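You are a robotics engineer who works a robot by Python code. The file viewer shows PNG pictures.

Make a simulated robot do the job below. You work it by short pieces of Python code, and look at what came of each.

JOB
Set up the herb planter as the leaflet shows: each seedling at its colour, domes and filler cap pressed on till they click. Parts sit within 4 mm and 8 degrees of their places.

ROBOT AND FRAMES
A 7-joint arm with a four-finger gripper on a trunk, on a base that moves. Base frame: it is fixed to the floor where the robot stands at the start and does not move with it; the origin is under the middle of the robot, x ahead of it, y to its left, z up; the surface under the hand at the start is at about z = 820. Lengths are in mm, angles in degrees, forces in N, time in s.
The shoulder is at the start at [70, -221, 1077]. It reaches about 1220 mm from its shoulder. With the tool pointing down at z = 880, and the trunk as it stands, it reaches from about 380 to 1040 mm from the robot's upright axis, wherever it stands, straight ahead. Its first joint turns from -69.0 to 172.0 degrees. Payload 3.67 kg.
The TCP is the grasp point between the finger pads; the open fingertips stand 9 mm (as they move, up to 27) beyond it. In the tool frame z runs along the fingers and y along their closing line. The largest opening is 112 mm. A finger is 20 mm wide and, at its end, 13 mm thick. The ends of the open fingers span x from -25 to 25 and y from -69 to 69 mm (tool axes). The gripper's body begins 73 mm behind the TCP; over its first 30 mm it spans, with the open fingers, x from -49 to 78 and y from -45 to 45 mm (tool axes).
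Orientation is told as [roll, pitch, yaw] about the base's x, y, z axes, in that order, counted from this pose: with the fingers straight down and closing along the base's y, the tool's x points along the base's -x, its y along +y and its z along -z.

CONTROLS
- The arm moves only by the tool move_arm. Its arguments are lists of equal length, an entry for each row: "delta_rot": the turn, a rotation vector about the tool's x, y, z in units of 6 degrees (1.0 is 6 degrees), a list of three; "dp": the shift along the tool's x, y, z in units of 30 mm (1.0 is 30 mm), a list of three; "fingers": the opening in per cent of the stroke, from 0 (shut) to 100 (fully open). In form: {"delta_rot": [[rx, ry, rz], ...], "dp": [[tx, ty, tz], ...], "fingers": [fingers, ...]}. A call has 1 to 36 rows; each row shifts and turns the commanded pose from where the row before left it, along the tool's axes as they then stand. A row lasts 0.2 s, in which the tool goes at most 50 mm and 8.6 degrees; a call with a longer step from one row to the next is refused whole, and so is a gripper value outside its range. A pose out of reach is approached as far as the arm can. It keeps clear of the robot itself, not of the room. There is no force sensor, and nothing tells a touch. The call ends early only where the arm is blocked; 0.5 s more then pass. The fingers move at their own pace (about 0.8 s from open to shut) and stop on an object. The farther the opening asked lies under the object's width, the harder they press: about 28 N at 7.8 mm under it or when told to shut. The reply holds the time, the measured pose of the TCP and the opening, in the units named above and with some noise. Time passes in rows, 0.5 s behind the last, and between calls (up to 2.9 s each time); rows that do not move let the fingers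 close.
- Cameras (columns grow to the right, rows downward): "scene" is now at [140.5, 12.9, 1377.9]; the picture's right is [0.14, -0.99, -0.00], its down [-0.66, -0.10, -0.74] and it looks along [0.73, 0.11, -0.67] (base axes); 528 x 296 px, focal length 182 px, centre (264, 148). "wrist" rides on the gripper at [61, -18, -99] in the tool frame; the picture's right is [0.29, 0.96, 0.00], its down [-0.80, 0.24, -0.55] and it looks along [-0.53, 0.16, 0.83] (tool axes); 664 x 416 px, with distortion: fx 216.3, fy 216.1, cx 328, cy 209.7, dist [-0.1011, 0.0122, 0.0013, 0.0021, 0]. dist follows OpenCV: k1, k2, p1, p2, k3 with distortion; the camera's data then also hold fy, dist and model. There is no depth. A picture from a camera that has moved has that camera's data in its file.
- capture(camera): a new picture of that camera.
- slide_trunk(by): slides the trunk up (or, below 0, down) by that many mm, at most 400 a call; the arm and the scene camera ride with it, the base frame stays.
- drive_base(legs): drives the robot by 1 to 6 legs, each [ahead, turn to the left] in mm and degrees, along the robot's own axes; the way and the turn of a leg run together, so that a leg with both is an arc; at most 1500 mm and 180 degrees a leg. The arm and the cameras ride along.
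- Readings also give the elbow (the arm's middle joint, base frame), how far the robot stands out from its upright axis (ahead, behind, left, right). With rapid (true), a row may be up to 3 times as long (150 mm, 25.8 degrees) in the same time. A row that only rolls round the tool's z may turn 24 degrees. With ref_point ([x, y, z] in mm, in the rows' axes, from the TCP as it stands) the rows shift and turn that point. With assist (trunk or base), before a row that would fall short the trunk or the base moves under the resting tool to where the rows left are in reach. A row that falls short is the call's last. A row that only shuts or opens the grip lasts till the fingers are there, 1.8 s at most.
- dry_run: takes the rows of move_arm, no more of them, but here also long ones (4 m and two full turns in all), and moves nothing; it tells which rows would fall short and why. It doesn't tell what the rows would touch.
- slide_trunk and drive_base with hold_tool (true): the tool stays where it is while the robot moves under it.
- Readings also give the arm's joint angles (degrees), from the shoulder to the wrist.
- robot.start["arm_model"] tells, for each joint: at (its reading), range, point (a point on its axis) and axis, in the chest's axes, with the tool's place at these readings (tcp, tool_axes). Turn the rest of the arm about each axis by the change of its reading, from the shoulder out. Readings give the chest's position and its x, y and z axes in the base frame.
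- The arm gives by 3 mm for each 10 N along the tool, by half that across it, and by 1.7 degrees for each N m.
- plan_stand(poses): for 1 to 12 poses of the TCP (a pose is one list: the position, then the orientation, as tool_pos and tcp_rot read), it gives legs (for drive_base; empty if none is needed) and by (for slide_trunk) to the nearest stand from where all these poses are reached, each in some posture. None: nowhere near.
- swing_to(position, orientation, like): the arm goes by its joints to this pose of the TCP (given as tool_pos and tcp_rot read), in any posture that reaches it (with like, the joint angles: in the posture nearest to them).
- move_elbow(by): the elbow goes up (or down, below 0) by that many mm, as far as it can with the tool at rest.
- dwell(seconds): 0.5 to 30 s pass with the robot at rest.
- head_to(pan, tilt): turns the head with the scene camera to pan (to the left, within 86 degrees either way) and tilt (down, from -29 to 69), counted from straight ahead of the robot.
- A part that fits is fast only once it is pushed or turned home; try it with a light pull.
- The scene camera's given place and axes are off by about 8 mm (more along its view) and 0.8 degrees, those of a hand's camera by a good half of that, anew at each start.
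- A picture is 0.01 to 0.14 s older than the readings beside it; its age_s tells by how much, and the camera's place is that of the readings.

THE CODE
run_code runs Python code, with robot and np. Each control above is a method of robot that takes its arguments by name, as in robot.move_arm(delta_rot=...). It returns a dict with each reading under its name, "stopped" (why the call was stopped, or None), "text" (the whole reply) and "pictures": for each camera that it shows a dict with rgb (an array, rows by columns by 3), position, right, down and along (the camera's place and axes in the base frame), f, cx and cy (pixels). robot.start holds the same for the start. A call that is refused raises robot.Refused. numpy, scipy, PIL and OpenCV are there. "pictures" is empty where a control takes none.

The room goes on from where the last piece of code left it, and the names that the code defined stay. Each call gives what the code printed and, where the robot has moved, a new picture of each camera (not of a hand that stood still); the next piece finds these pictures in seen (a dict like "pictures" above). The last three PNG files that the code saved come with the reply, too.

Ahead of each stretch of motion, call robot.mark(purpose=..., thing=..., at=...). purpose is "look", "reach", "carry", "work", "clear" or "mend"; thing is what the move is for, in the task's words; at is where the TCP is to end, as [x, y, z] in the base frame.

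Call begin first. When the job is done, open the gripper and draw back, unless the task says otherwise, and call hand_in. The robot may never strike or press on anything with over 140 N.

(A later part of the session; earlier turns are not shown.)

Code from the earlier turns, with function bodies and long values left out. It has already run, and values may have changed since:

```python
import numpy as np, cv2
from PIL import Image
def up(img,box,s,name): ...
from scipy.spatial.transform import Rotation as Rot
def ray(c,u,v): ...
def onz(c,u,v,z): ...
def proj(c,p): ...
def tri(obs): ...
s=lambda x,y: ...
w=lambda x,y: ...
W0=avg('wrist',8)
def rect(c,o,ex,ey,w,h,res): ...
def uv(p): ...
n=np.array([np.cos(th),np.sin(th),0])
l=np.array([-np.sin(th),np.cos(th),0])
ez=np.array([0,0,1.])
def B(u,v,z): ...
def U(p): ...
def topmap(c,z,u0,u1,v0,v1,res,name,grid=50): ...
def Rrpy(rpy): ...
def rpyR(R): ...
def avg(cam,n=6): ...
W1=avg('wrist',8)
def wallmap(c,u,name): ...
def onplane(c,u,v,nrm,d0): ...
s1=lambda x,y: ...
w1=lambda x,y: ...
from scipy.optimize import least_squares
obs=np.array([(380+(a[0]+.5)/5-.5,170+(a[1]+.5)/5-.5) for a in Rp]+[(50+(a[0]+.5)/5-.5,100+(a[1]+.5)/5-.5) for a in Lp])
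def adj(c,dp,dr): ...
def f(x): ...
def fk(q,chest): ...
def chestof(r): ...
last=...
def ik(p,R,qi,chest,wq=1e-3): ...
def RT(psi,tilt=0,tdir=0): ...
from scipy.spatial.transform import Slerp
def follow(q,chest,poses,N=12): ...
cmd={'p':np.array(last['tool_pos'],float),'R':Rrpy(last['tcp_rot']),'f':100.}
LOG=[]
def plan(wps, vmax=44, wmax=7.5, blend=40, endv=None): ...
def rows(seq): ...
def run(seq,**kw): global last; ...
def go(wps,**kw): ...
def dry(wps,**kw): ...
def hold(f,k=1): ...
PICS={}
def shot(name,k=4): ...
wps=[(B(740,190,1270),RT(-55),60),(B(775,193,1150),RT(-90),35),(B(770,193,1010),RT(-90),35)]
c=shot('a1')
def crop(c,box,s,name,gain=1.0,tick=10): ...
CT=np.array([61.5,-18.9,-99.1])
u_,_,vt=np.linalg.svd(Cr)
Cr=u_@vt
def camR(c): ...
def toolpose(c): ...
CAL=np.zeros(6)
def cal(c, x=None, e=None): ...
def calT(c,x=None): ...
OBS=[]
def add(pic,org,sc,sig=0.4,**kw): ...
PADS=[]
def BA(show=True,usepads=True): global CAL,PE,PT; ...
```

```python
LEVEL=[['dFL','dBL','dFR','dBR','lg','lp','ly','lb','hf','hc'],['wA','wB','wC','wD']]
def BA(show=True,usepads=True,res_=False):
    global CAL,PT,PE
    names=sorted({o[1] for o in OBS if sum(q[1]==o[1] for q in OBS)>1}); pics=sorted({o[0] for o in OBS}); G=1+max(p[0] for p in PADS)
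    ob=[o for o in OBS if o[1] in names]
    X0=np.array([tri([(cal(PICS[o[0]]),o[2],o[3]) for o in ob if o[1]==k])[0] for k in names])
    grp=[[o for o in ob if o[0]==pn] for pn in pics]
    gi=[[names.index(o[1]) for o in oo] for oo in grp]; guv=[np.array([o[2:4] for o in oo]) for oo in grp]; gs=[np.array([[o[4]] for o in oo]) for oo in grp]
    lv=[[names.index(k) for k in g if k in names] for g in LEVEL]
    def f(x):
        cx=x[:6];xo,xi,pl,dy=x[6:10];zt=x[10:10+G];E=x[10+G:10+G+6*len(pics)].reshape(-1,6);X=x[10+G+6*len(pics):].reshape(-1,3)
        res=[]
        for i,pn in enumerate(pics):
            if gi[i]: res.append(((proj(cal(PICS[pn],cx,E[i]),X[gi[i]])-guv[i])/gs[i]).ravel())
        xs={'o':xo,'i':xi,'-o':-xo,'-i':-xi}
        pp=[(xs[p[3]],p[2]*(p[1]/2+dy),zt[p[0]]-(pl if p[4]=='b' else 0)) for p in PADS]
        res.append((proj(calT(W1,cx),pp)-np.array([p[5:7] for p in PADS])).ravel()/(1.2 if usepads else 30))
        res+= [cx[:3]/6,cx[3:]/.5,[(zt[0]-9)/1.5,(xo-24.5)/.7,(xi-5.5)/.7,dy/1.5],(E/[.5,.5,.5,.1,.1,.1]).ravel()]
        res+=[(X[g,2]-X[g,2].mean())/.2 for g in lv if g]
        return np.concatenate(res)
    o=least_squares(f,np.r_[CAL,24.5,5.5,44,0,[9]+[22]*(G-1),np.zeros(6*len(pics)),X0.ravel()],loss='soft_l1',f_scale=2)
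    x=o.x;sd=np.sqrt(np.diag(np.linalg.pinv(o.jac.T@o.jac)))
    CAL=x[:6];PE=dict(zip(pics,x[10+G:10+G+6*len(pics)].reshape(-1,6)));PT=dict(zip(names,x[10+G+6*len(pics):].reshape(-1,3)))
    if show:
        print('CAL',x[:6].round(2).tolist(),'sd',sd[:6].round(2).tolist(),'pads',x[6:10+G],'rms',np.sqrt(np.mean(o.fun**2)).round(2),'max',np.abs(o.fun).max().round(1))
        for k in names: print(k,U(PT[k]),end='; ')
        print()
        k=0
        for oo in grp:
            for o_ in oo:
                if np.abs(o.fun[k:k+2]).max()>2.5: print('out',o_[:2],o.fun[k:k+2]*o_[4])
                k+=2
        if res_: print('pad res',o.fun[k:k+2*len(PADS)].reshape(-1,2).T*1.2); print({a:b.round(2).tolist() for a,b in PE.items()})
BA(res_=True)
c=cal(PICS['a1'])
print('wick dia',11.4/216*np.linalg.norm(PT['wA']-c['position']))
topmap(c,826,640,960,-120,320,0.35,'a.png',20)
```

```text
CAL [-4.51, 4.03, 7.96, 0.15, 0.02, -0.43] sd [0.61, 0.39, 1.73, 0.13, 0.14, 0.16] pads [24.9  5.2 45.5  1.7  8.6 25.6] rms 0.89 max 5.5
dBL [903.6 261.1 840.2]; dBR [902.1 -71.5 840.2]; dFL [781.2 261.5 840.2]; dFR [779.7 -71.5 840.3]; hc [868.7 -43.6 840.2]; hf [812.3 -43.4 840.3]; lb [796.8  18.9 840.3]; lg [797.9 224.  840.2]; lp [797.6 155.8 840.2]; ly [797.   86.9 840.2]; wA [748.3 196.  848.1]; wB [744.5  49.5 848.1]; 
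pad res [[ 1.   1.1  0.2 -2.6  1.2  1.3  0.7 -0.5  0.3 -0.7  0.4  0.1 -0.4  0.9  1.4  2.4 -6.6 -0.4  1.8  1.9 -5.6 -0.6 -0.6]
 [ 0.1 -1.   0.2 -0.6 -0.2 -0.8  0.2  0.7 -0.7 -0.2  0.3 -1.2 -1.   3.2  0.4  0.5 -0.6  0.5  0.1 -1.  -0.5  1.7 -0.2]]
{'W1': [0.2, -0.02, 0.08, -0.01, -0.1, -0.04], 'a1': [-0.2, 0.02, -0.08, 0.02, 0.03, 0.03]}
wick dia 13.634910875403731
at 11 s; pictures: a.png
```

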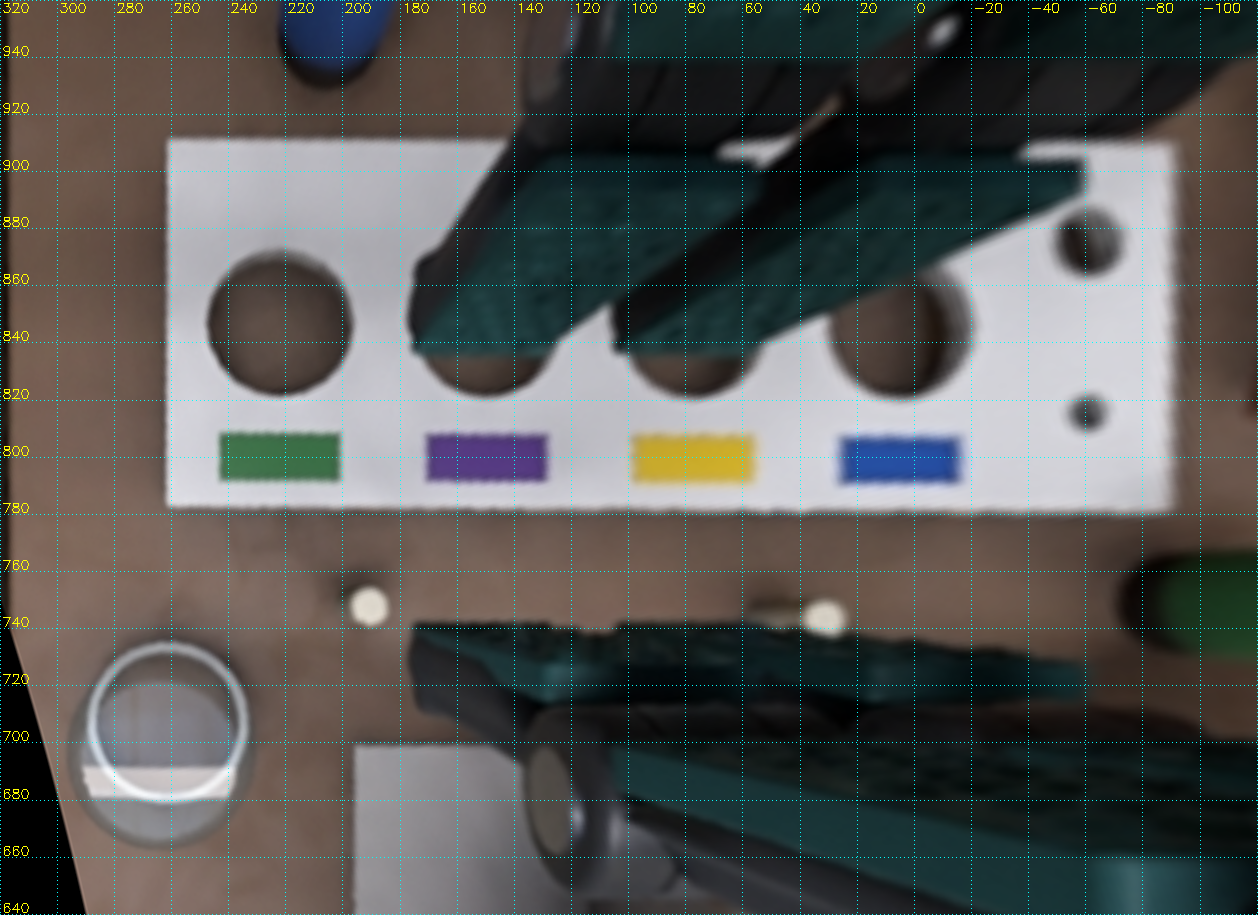

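```python
PADS=[p for i,p in enumerate(PADS) if i not in (16,20)]
go([(B(748.3,181,895),RT(-90),24)]); c=shot('a2')
print(U(toolpose(c)[0]))
crop(c,(150,0,520,330),4,'a.png',1.3)
```

```text
t 12.4 rows 5 U [749.9 182.5 891.9] err [ 1.6  1.5 -3.1] rot [-0.1, 0.2, 0.1] w 27.3 q [104.  -6.  45.  94. 105.  44.  -1.] elb [ 710. -160. 1454.] chest z 1357.1 None
[749.1 180.1 892.9]
at 12 s; pictures: scene, wrist, a.png
```

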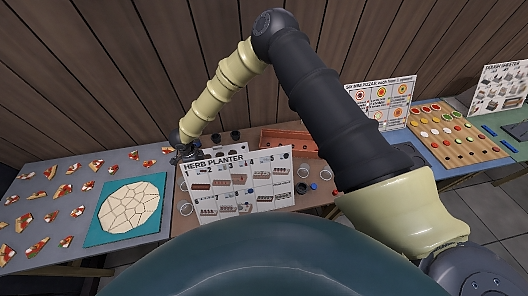

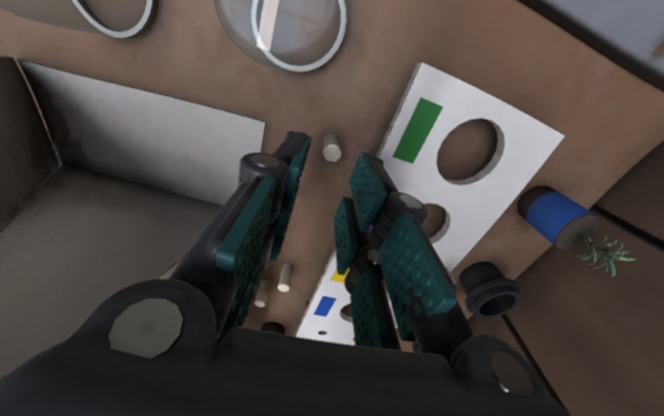

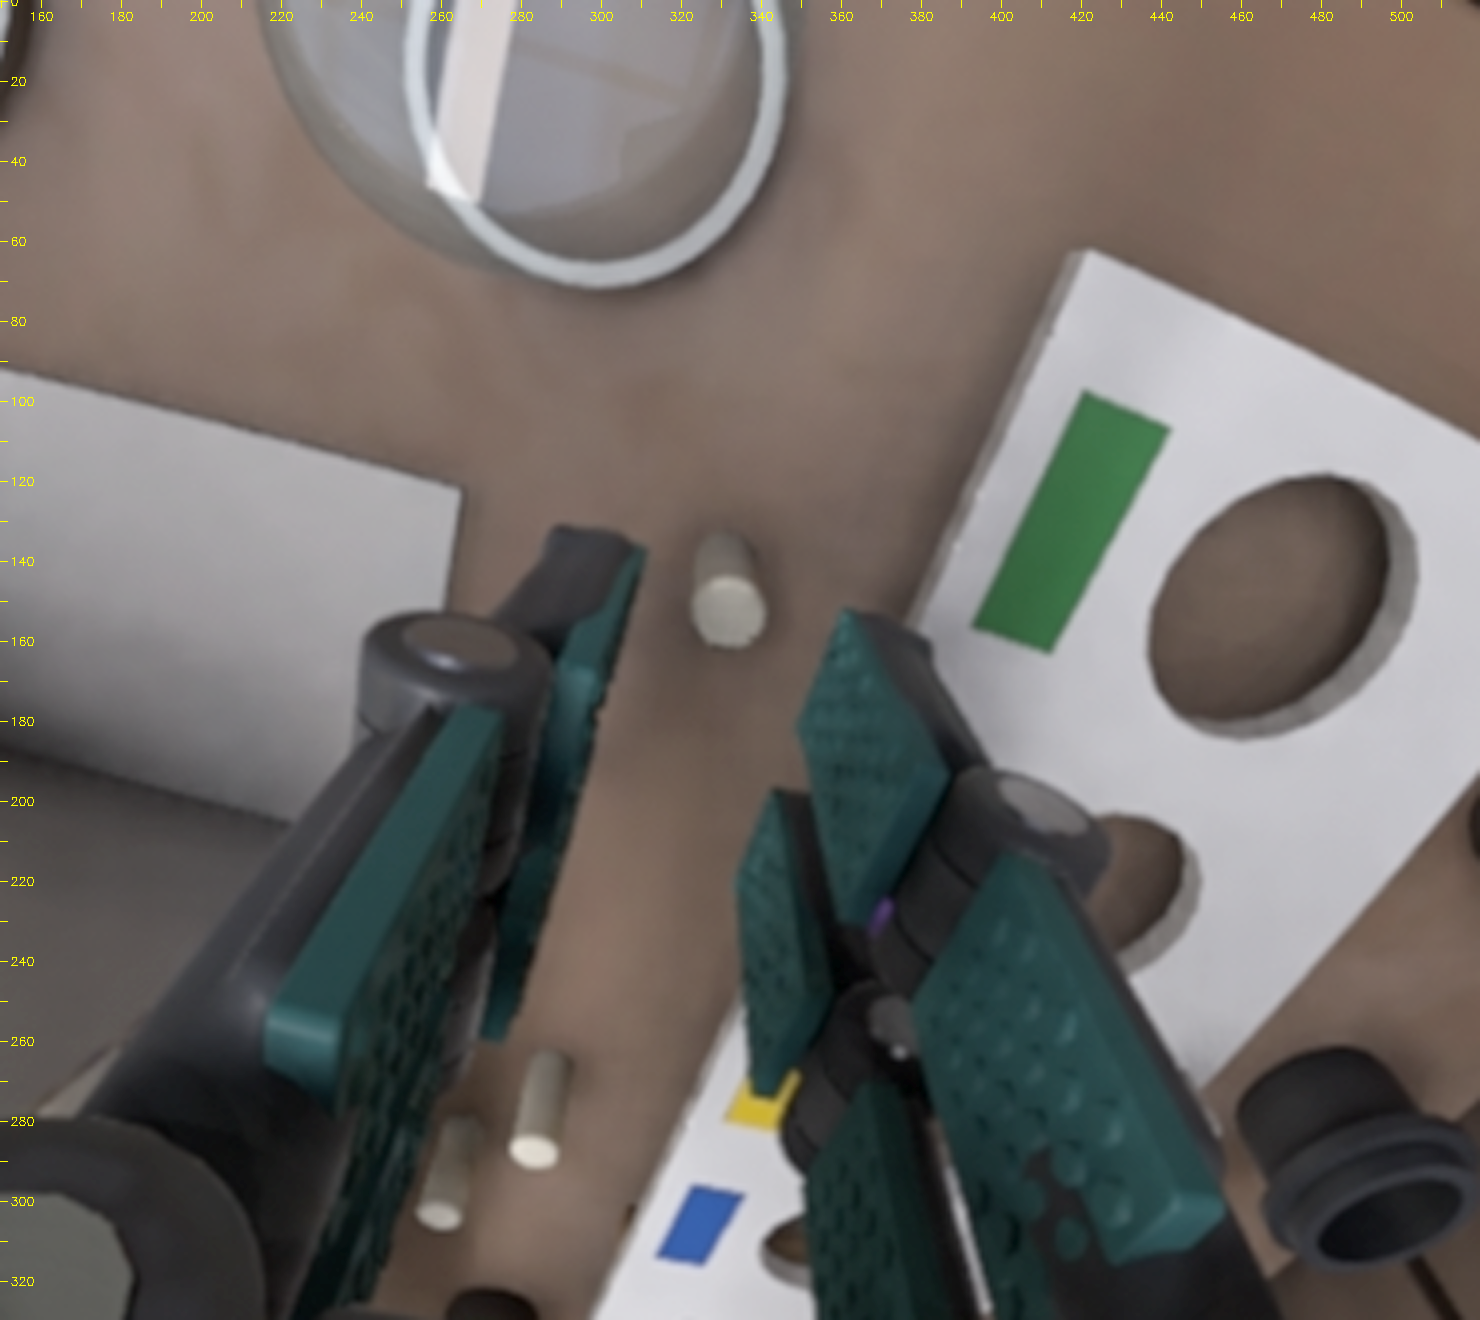

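```python
add('a1',(240,60),5,foot=(153,237),g1=(591,153),g2=(656,178),g3=(591,350),g4=(529,328))
add('W1',(220,115),10,sig=0.8,wC=(430,75))
add('a2',(150,0),4,foot=(463,488),g1=(1085,389),g2=(1172,428),g3=(1050,654),g4=(970,626),dFL=(1092,247),lb=(700,1226),wA=(729,612),wB=(534,1151),wC=(439,1216))
LEVEL[0]+=['g1','g2','g3','g4']
for (sx,zn,sy),a in zip([('o','t',1),('i','t',1),('-i','t',1),('-o','t',1),('o','t',-1)],[(848,608),(797,722),(775,790),(735,888),(647,549)]): PADS.append((2,27.3,sy,sx,zn,150+(a[0]+.5)/4-.5,(a[1]+.5)/4-.5))
crop(c,(280,100,600,380),4,'a.png',1.3)
BA(res_=True)
```

```text
CAL [-5.2, 4.71, 9.79, 0.25, -0.08, -0.31] sd [0.49, 0.36, 1.67, 0.12, 0.11, 0.16] pads [24.6  5.2 44.5  0.7  8.5 25.3 26.1] rms 0.6 max 2.9
dBL [903.3 258.6 840.6]; dBR [901.6 -72.6 840.6]; dFL [782.2 259.2 840.6]; dFR [779.7 -72.4 840.6]; foot [697.8 191.9 814.4]; g1 [790.5 241.7 840.6]; g2 [806.1 241.4 840.6]; g3 [805.7 201.8 840.6]; g4 [790.1 202.  840.6]; hc [868.4 -44.7 840.6]; hf [812.2 -44.4 840.6]; lb [797.   18.  840.6]; lg [798.4 222.1 840.6]; lp [797.9 154.3 840.6]; ly [797.2  85.7 840.6]; wA [749.3 194.3 848.6]; wB [744.7  48.8 848.6]; wC [724.6  11.1 848.6]; 
pad res [[ 1.   1.2 -0.3 -2.9  1.   1.2  0.  -1.  -0.1 -1.   0.1 -0.1 -0.5  1.   0.1  1.3 -2.2  0.6  0.9 -2.3  0.3  0.2  0.9  0.5  0.8 -0.1]
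 [-0.  -1.1  0.  -0.9  0.1 -0.6  0.3  0.6 -0.6 -0.2  0.5 -0.7 -0.7  3.5 -0.1  0.  -0.3 -0.  -1.2  1.3  0.1  0.2  1.9 -0.6 -1.  -0.5]]
{'W1': [0.12, -0.12, -0.01, -0.05, -0.04, -0.08], 'a1': [0.42, -0.51, 0.12, -0.04, -0.06, 0.0], 'a2': [-0.58, 0.69, -0.11, -0.01, 0.01, 0.07]}
at 12 s; pictures: a.png
```

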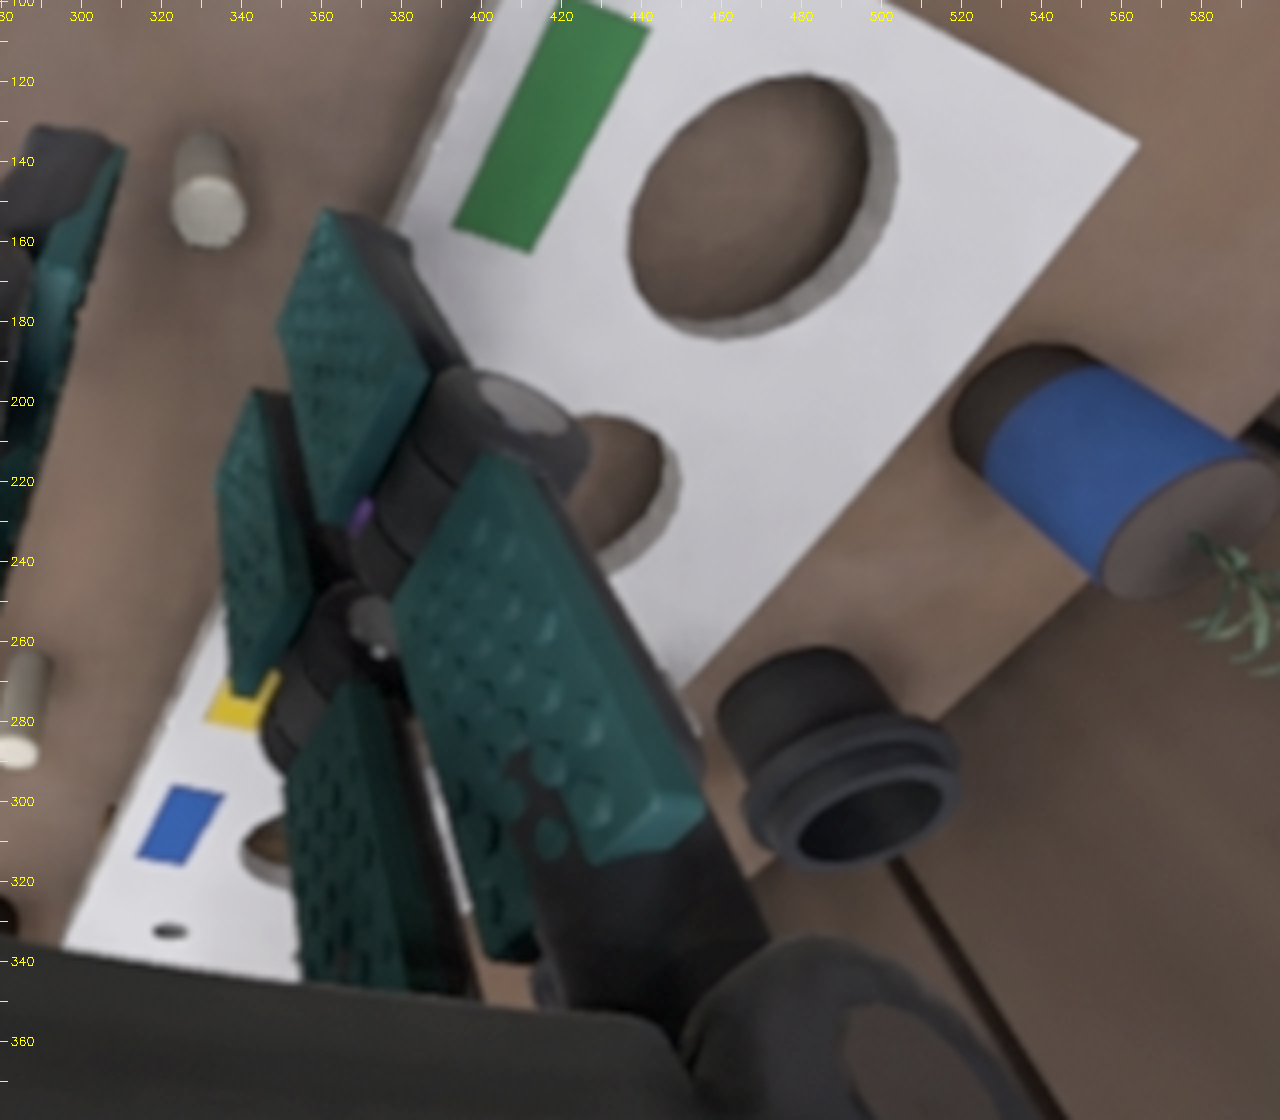

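```python
def circ(ctr,rad,axis=ez,N=72):
    axis=np.array(axis,float);axis/=np.linalg.norm(axis);a=np.cross(axis,[1,0,0.01]);a/=np.linalg.norm(a);b=np.cross(axis,a);t=np.linspace(0,2*np.pi,N+1)
    return np.array(ctr)+rad*(np.cos(t)[:,None]*a+np.sin(t)[:,None]*b)
def over(c,box,s,name,curves,gain=1.3,dots=True):
    im=crop(c,box,s,None,gain).copy(); cols=[(255,0,0),(0,255,0),(0,255,255),(255,0,255),(255,255,0)]
    for i,cu in enumerate(curves):
        q=(proj(c,cu)-box[:2]+.5)*s-.5
        for x,y in q:
            if abs(x)<5000 and abs(y)<5000: cv2.circle(im,(int(round(x)),int(round(y))),1,cols[i%5],-1)
    if name: Image.fromarray(im).save(name)
    return im
def C(name): return cal(PICS[name],e=PE.get(name))
cv=[]
for k in('wA','wB','wC'):
    p=PT[k]; cv+=[circ(p,6,N=24),circ([p[0],p[1],820],6,N=24)]
a=over(C('a2'),(310,120,355,175),14,None,cv);b=over(C('a2'),(245,255,305,310),14,None,cv)
Image.fromarray(np.hstack([a,b])).save('a.png')
```

```text
at 12 s; pictures: a.png
```

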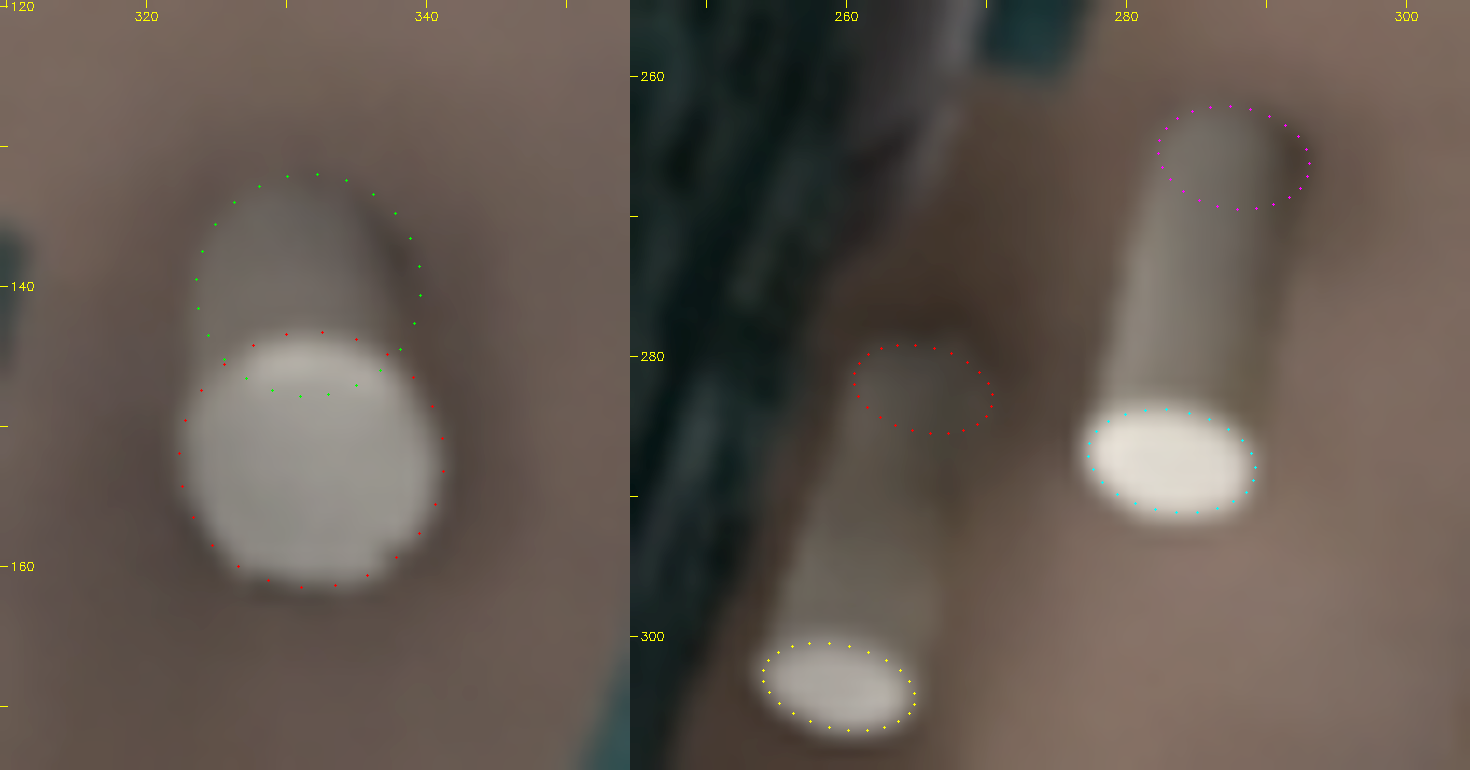

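```python
def here(name):
    c=PICS[name];p,R=toolpose(c)
    if name in PE: return p+PE[name][:3],Rot.from_rotvec(np.radians(PE[name][3:])).as_matrix()@R
    return (p+c['tp'])/2,Rot.from_matrix([R,c['R']]).mean().as_matrix()
def sync(name,rot=False):
    p,R=here(name); print('sync',U(p-cmd['p']),U(np.degrees(Rot.from_matrix(R@cmd['R'].T).as_rotvec())).round(2).tolist()); cmd['p']=p
    if rot: cmd['R']=R
sync('a2')
tgt=PT['wA']-15*l+ez*(-13+26.7)
run(plan([(tgt,None,22)],vmax=20)+[(tgt,cmd['R'],22),(tgt,cmd['R'],2)])
c=shot('a3'); print(U(toolpose(c)[0]),U(tgt))
crop(c,(240,90,440,290),6,'a.png',1.3)
```

```text
sync [ 0.4 -0.1 -2.2] [-0.08, 0.23, 0.15]
t 14.0 rows 6 U [751.1 179.  864.2] err [ 1.9 -0.3  1.9] rot [0.4, 0.2, 0.1] w 12.0 q [101.  -7.  44.  93. 103.  43.  -1.] elb [ 711. -158. 1432.] chest z 1357.1 None
[751.2 179.5 863.8] [749.3 179.3 862.3]
at 14 s; pictures: scene, wrist, a.png
```

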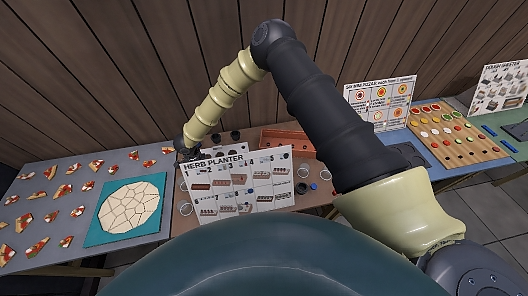

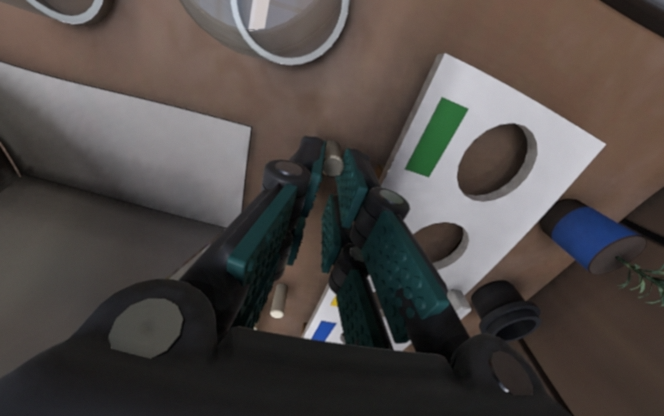

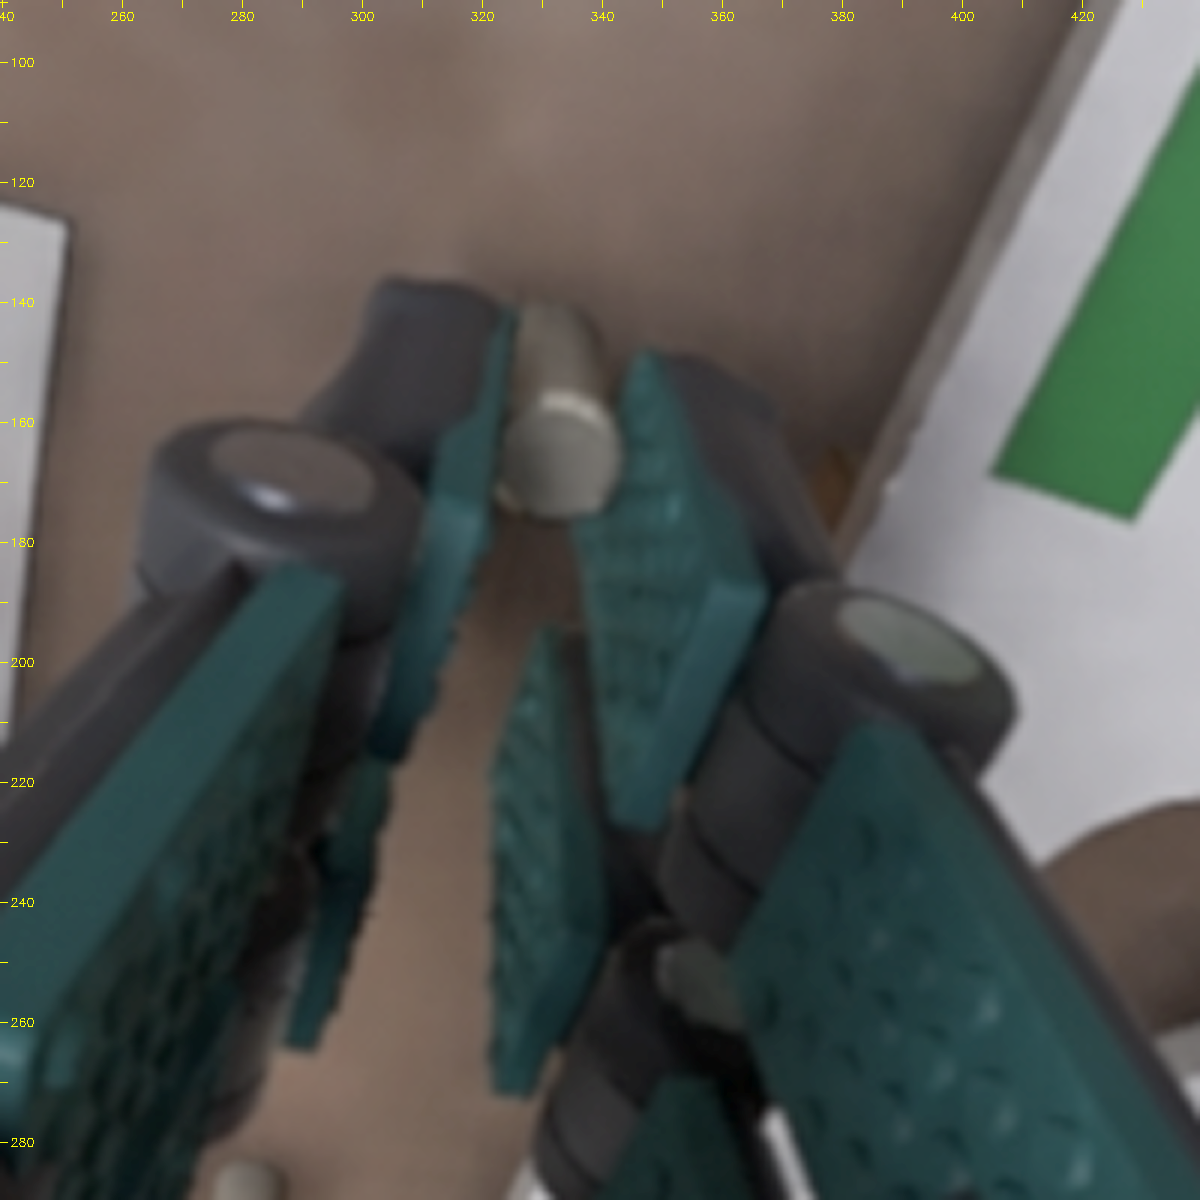

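```python
crop(PICS['a3'],(230,40,630,360),4,'b.png',1.3)
robot.mark(purpose="carry",thing="first wick",at=B(866,-203,868).tolist())
run(plan([(B(760,179,960),None,None),(B(820,0,985),None,None),(B(862,-201,985),RT(-100),None),(B(862,-201,935),RT(-100),None)]))
c=shot('a4'); print(U(toolpose(c)[0]))
crop(c,(140,20,540,350),4,'a.png',1.3)
```

```text
t 18.0 rows 14 U [ 862.  -198.6  940.2] err [-0.   2.4  5.2] rot [-0.12, -0.08, 0.1] w 12.0 q [111.  28.  35. 102. 104.  44. -22.] elb [ 649. -469. 1498.] chest z 1357.4 None
[ 862.5 -200.4  939. ]
at 18 s; pictures: scene, wrist, b.png, a.png
```

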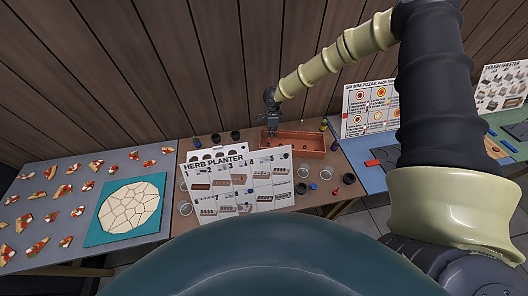

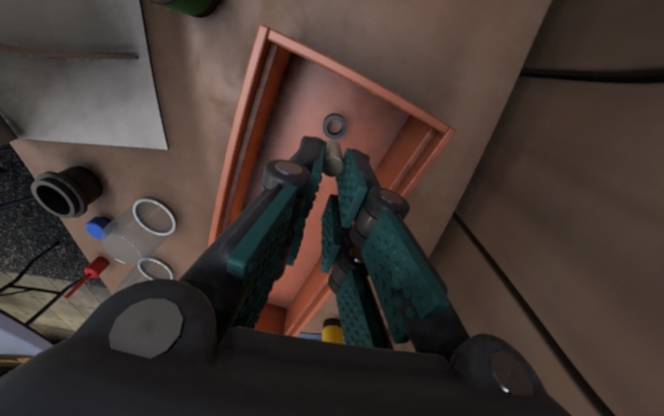

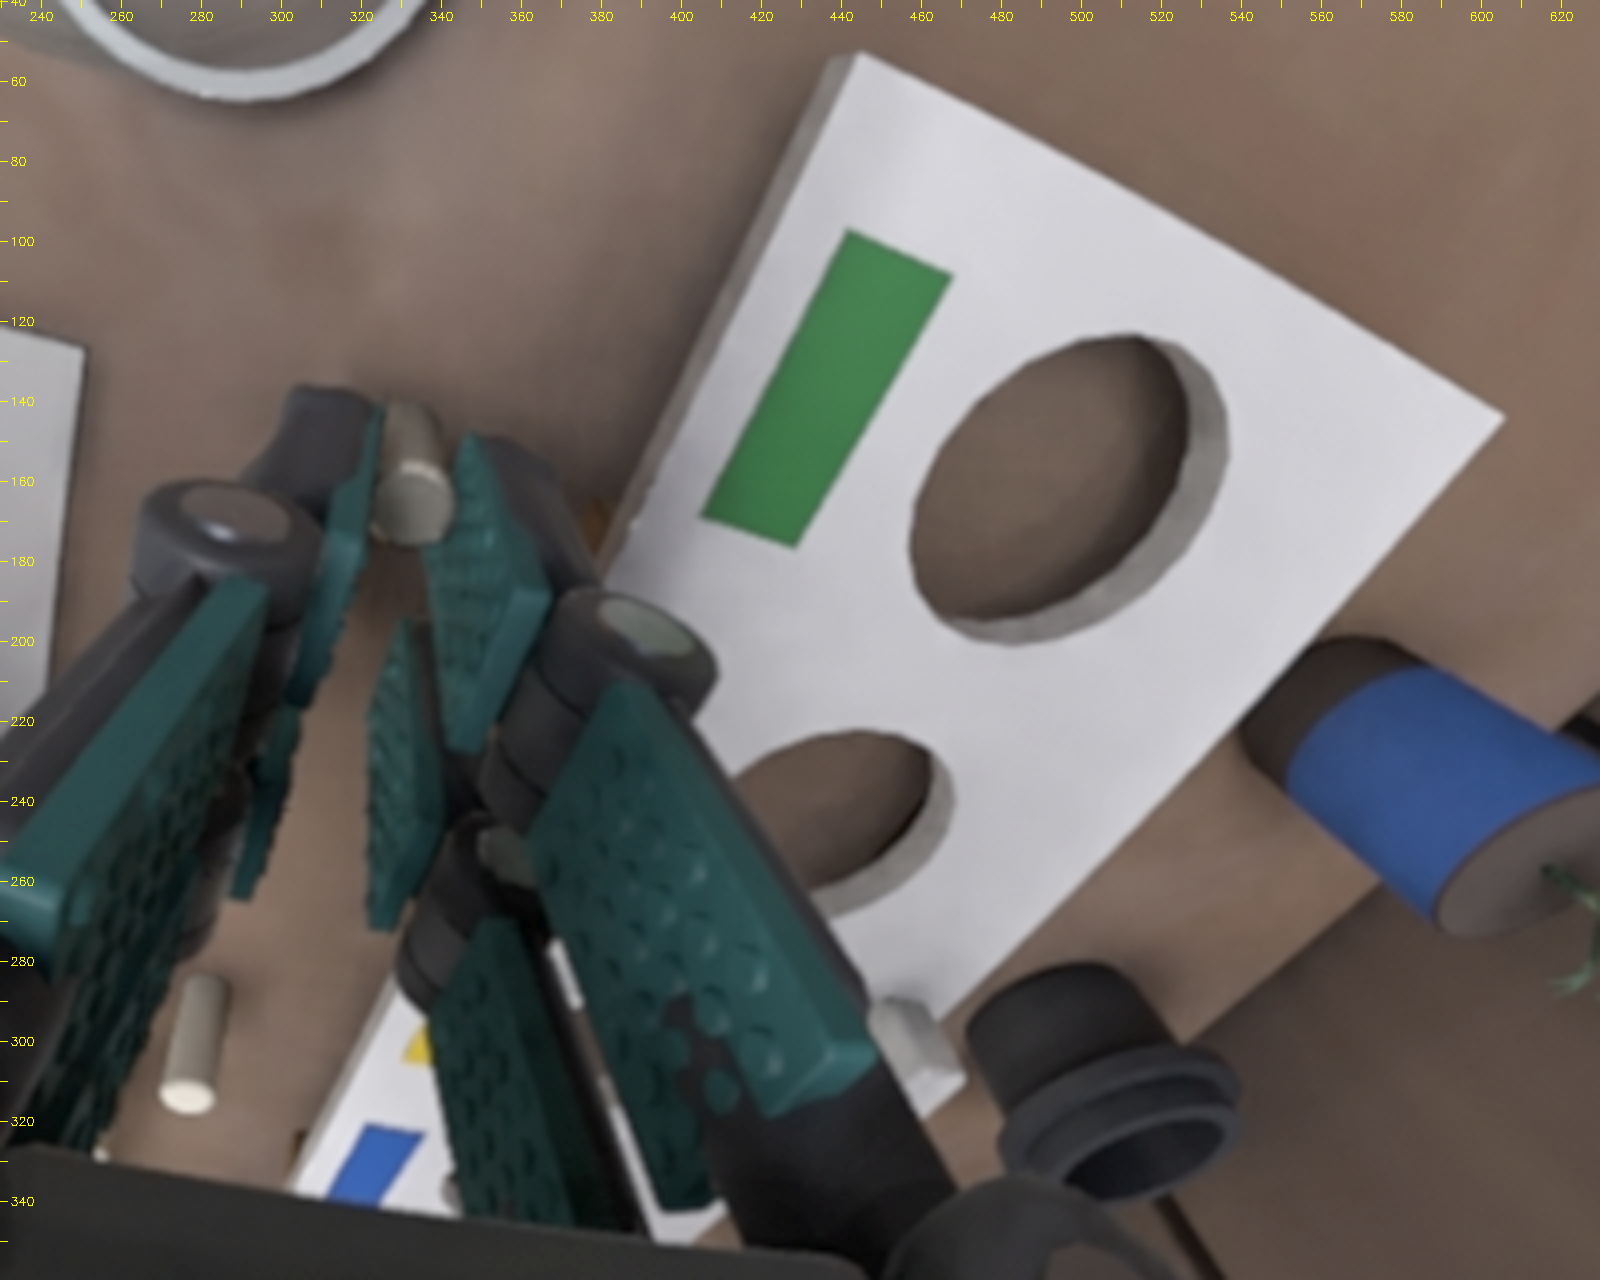

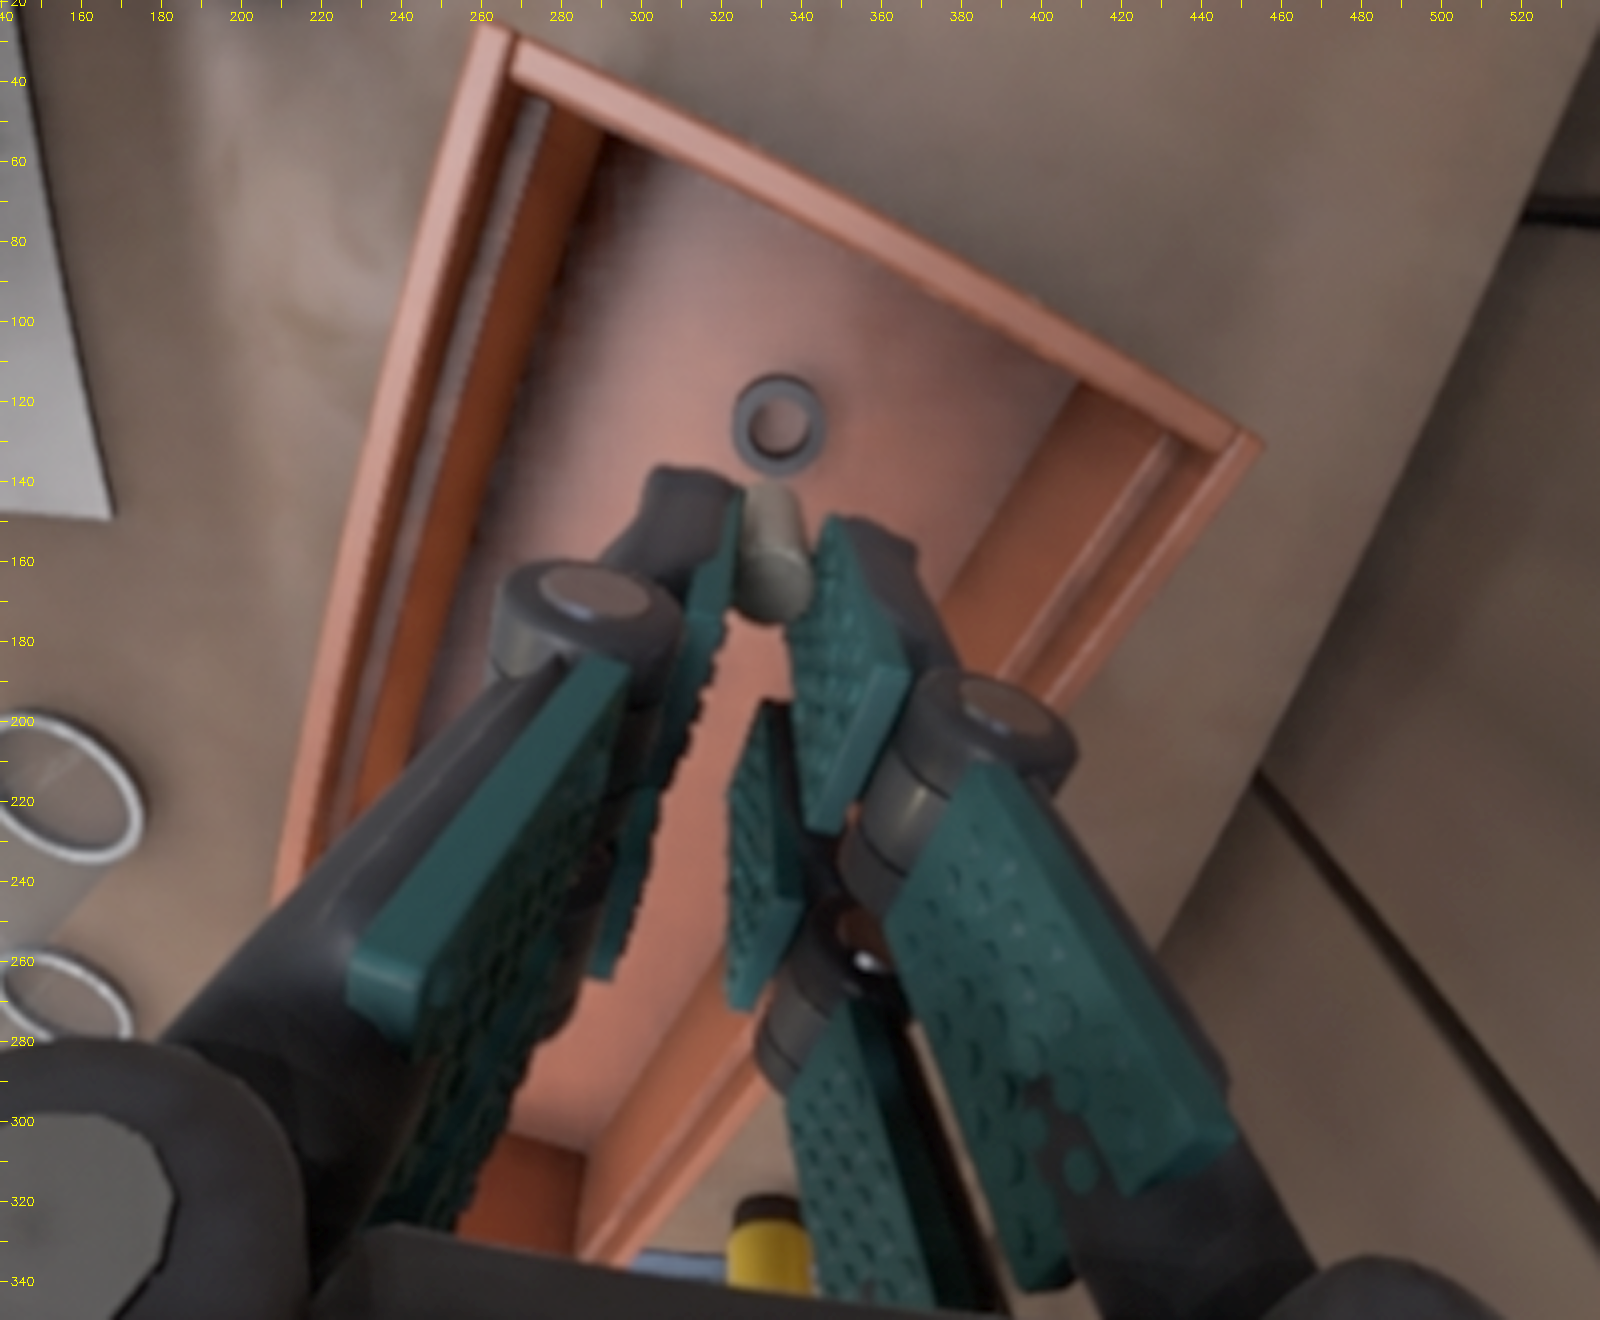

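```python
add('a3',(230,40),4,foot=(86,345),g1=(847,228),g2=(954,275),g3=(796,549),g4=(698,516),dFL=(862,50),dBL=(1506,416),wB=(187,1097))
add('a2',(280,100),4,dBL=(1141,143),hf=(170,931))
for (sx,zn,sy),a in zip([('o','t',1),('i','t',1),('-i','t',1),('-o','t',1),('o','t',-1)],[(640,350),(573,522),(541,628),(490,775),(518,313)]): PADS.append((3,12.0,sy,sx,zn,240+(a[0]+.5)/6-.5,90+(a[1]+.5)/6-.5))
BA(res_=True)
from scipy.ndimage import map_coordinates,gaussian_filter1d
def edgefit(c,ctr,rad,rng=2.0,sign=0,arc=(0,360),fixr=False,it=3,axis=ez,ch=None,N=72):
    # fit a level circle to edges in the picture; arc in table angles; sign +1: brighter outside
    g=c['rgb'].astype(float); ctr=np.array(ctr,float)
    axis=np.array(axis,float); e1=n-axis*(n@axis);e1/=np.linalg.norm(e1);e2=np.cross(axis,e1)
    if np.dot(e2,l)<0 and abs(axis[2])>.5: e2=-e2
    arcs=[arc] if np.isscalar(arc[0]) else arc
    t=np.radians(np.concatenate([np.arange(a,b,360/N) for a,b in arcs]));D=np.cos(t)[:,None]*e1+np.sin(t)[:,None]*e2
    for k in range(it):
        rr=np.linspace(rad-rng,rad+rng,41)
        uvp=proj(c,(ctr+rr[None,:,None]*D[:,None,:]).reshape(-1,3))
        V=np.stack([map_coordinates(g[...,j],[uvp[:,1],uvp[:,0]],order=3,mode='nearest') for j in range(3)],-1).reshape(len(t),41,3)
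        G=np.gradient(V,axis=1)
        sc=np.linalg.norm(G,axis=2) if sign==0 else sign*(G@np.array(ch if ch is not None else [1,1,1.]))
        j=sc.argmax(1);w_=np.maximum(sc.max(1),0)*((j>0)&(j<40));w_=np.minimum(w_/(np.median(w_[w_>0])+1e-9),1)
        m=rr[j]
        def f(x): return w_*(m-(rad if fixr else x[2])-np.cos(t)*x[0]-np.sin(t)*x[1])
        o=least_squares(f,[0,0,rad],loss='cauchy',f_scale=.3)
        ctr=ctr+o.x[0]*e1+o.x[1]*e2
        if not fixr: rad=o.x[2]
    return ctr,rad,float(np.median(np.abs(o.fun[w_>0])))
c=C('a4')
for z in (830,835,840):
    p=onz(c,334.4,125.8,z); a=edgefit(c,p,10.5,sign=1,ch=[1,0,0]); b=edgefit(c,p,6.8,rng=1.5,sign=1,arc=(200,340)); print(z,U(a[0]),round(a[1],2),a[2],U(b[0]),b[1])
ct=calT(PICS['a3']); 
pw=onplane(ct,332.3,165.6,[0,0,1],863.8-848.6); print('wick top in tool',pw)
x=over(c,(310,105,360,185),14,None,[circ(a[0],a[1])])
y=over(calT(PICS['a4']),(310,105,360,185),14,None,[circ(pw,6),circ(pw+[0,0,28.6],6)])
Image.fromarray(np.hstack([x,y])).save('a.png')
```

```text
CAL [-5.84, 4.75, 10.62, 0.17, -0.02, -0.29] sd [0.42, 0.34, 1.64, 0.12, 0.1, 0.16] pads [24.3  5.3 44.1  0.2  8.5 24.8 25.5 25.4] rms 0.67 max 3.3
dBL [903.7 258.7 839.6]; dBR [901.9 -72.2 839.7]; dFL [783.  259.4 839.7]; dFR [780.1 -71.7 839.7]; foot [698.5 192.6 814.3]; g1 [791.1 241.9 839.7]; g2 [806.9 241.8 839.7]; g3 [806.7 202.  839.7]; g4 [790.8 202.1 839.7]; hc [868.7 -44.2 839.7]; hf [812.5 -43.8 839.7]; lb [797.5  18.2 839.7]; lg [799.  222.3 839.7]; lp [798.5 154.5 839.7]; ly [797.7  86.  839.7]; wA [749.8 194.6 848. ]; wB [745.3  49.4 848. ]; wC [725.2  11.9 848. ]; 
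pad res [[ 0.9  1.2 -0.2 -2.6  0.9  1.2  0.  -0.8 -0.2 -1.1 -0.  -0.2 -0.6  0.9 -0.5  0.8 -2.7 -0.1  0.4 -2.8  0.8 -0.5  0.2 -0.2  0.2  0.4  1.6  1.6  1.5  1.2 -0.1]
 [-0.2 -1.4 -0.2 -1.2  0.1 -0.8  0.3  0.5 -0.5 -0.4  0.6 -0.4 -0.6  3.9 -0.1 -0.1 -0.3  0.2 -1.1  1.6  0.4  0.1  1.8 -0.3 -0.8 -0.1 -0.2  1.9 -0.5 -0.6 -0.7]]
{'W1': [0.24, -0.17, -0.01, -0.07, -0.1, -0.08], 'a1': [0.48, -0.0, 0.08, -0.0, -0.05, -0.01], 'a2': [-0.47, 1.52, 0.06, 0.0, 0.01, 0.08], 'a3': [-0.24, -0.9, -0.14, 0.02, -0.03, -0.0]}
830 [ 868.2 -184.8  830. ] 11.13 0.10626871799144819 [ 868.3 -185.3  830. ] 7.086053541314835
835 [ 868.  -183.7  835. ] 10.84 0.1175117546050419 [ 868.  -184.2  835. ] 6.877674688308742
840 [ 867.7 -182.7  840. ] 10.57 0.10210750838356235 [ 867.8 -183.1  840. ] 6.722651999642001
wick top in tool [16.  -0.1 15.2]
at 18 s; pictures: a.png
```

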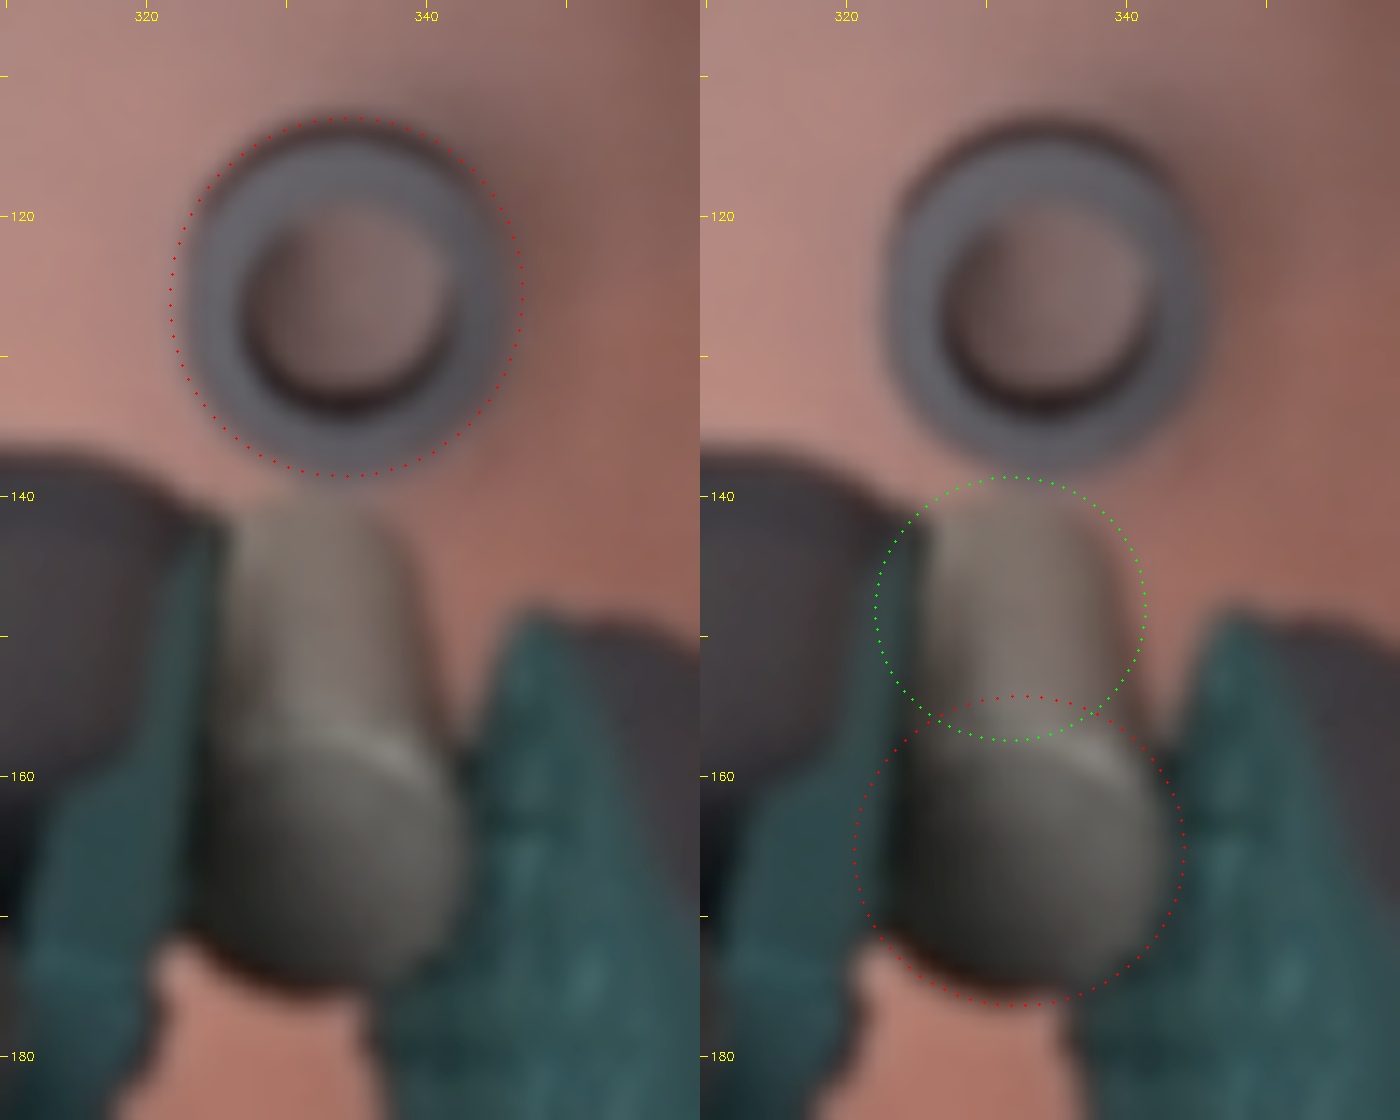

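```python
sk1=onz(C('a4'),334.4,126.7,833); print(U(sk1))
wb=np.array([15.8,0,43.5])
sync('a4')
tgt=sk1+6*ez-cmd['R']@wb
run(plan([(tgt,None,None)],vmax=25)+[(tgt,cmd['R'],cmd['f'])])
c=shot('a5'); print(U(toolpose(c)[0]),U(tgt))
c=C('a5')
x=over(c,(305,120,365,185),12,None,[circ(sk1,10.3),circ(sk1,7)])
y=over(calT(c),(305,120,365,185),12,None,[circ(wb,6),circ(wb-[0,0,28.3],6)])
Image.fromarray(np.hstack([x,y])).save('a.png')
crop(c,(140,20,600,350),3.4,'b.png',1.3)
```

```text
[ 868.3 -184.7  833. ]
sync [0.3 1.5 4.6] [-0.06, -0.05, 0.16]
t 20.0 rows 5 U [ 865.1 -201.4  880. ] err [-0.4 -1.2 -2.5] rot [-0.02, -0.1, 0.1] w 12.0 q [106.  27.  34.  98. 102.  41. -22.] elb [ 671. -458. 1458.] chest z 1357.4 None
[ 866.2 -202.2  880.4] [ 865.6 -200.2  882.5]
at 20 s; pictures: scene, wrist, a.png, b.png
```

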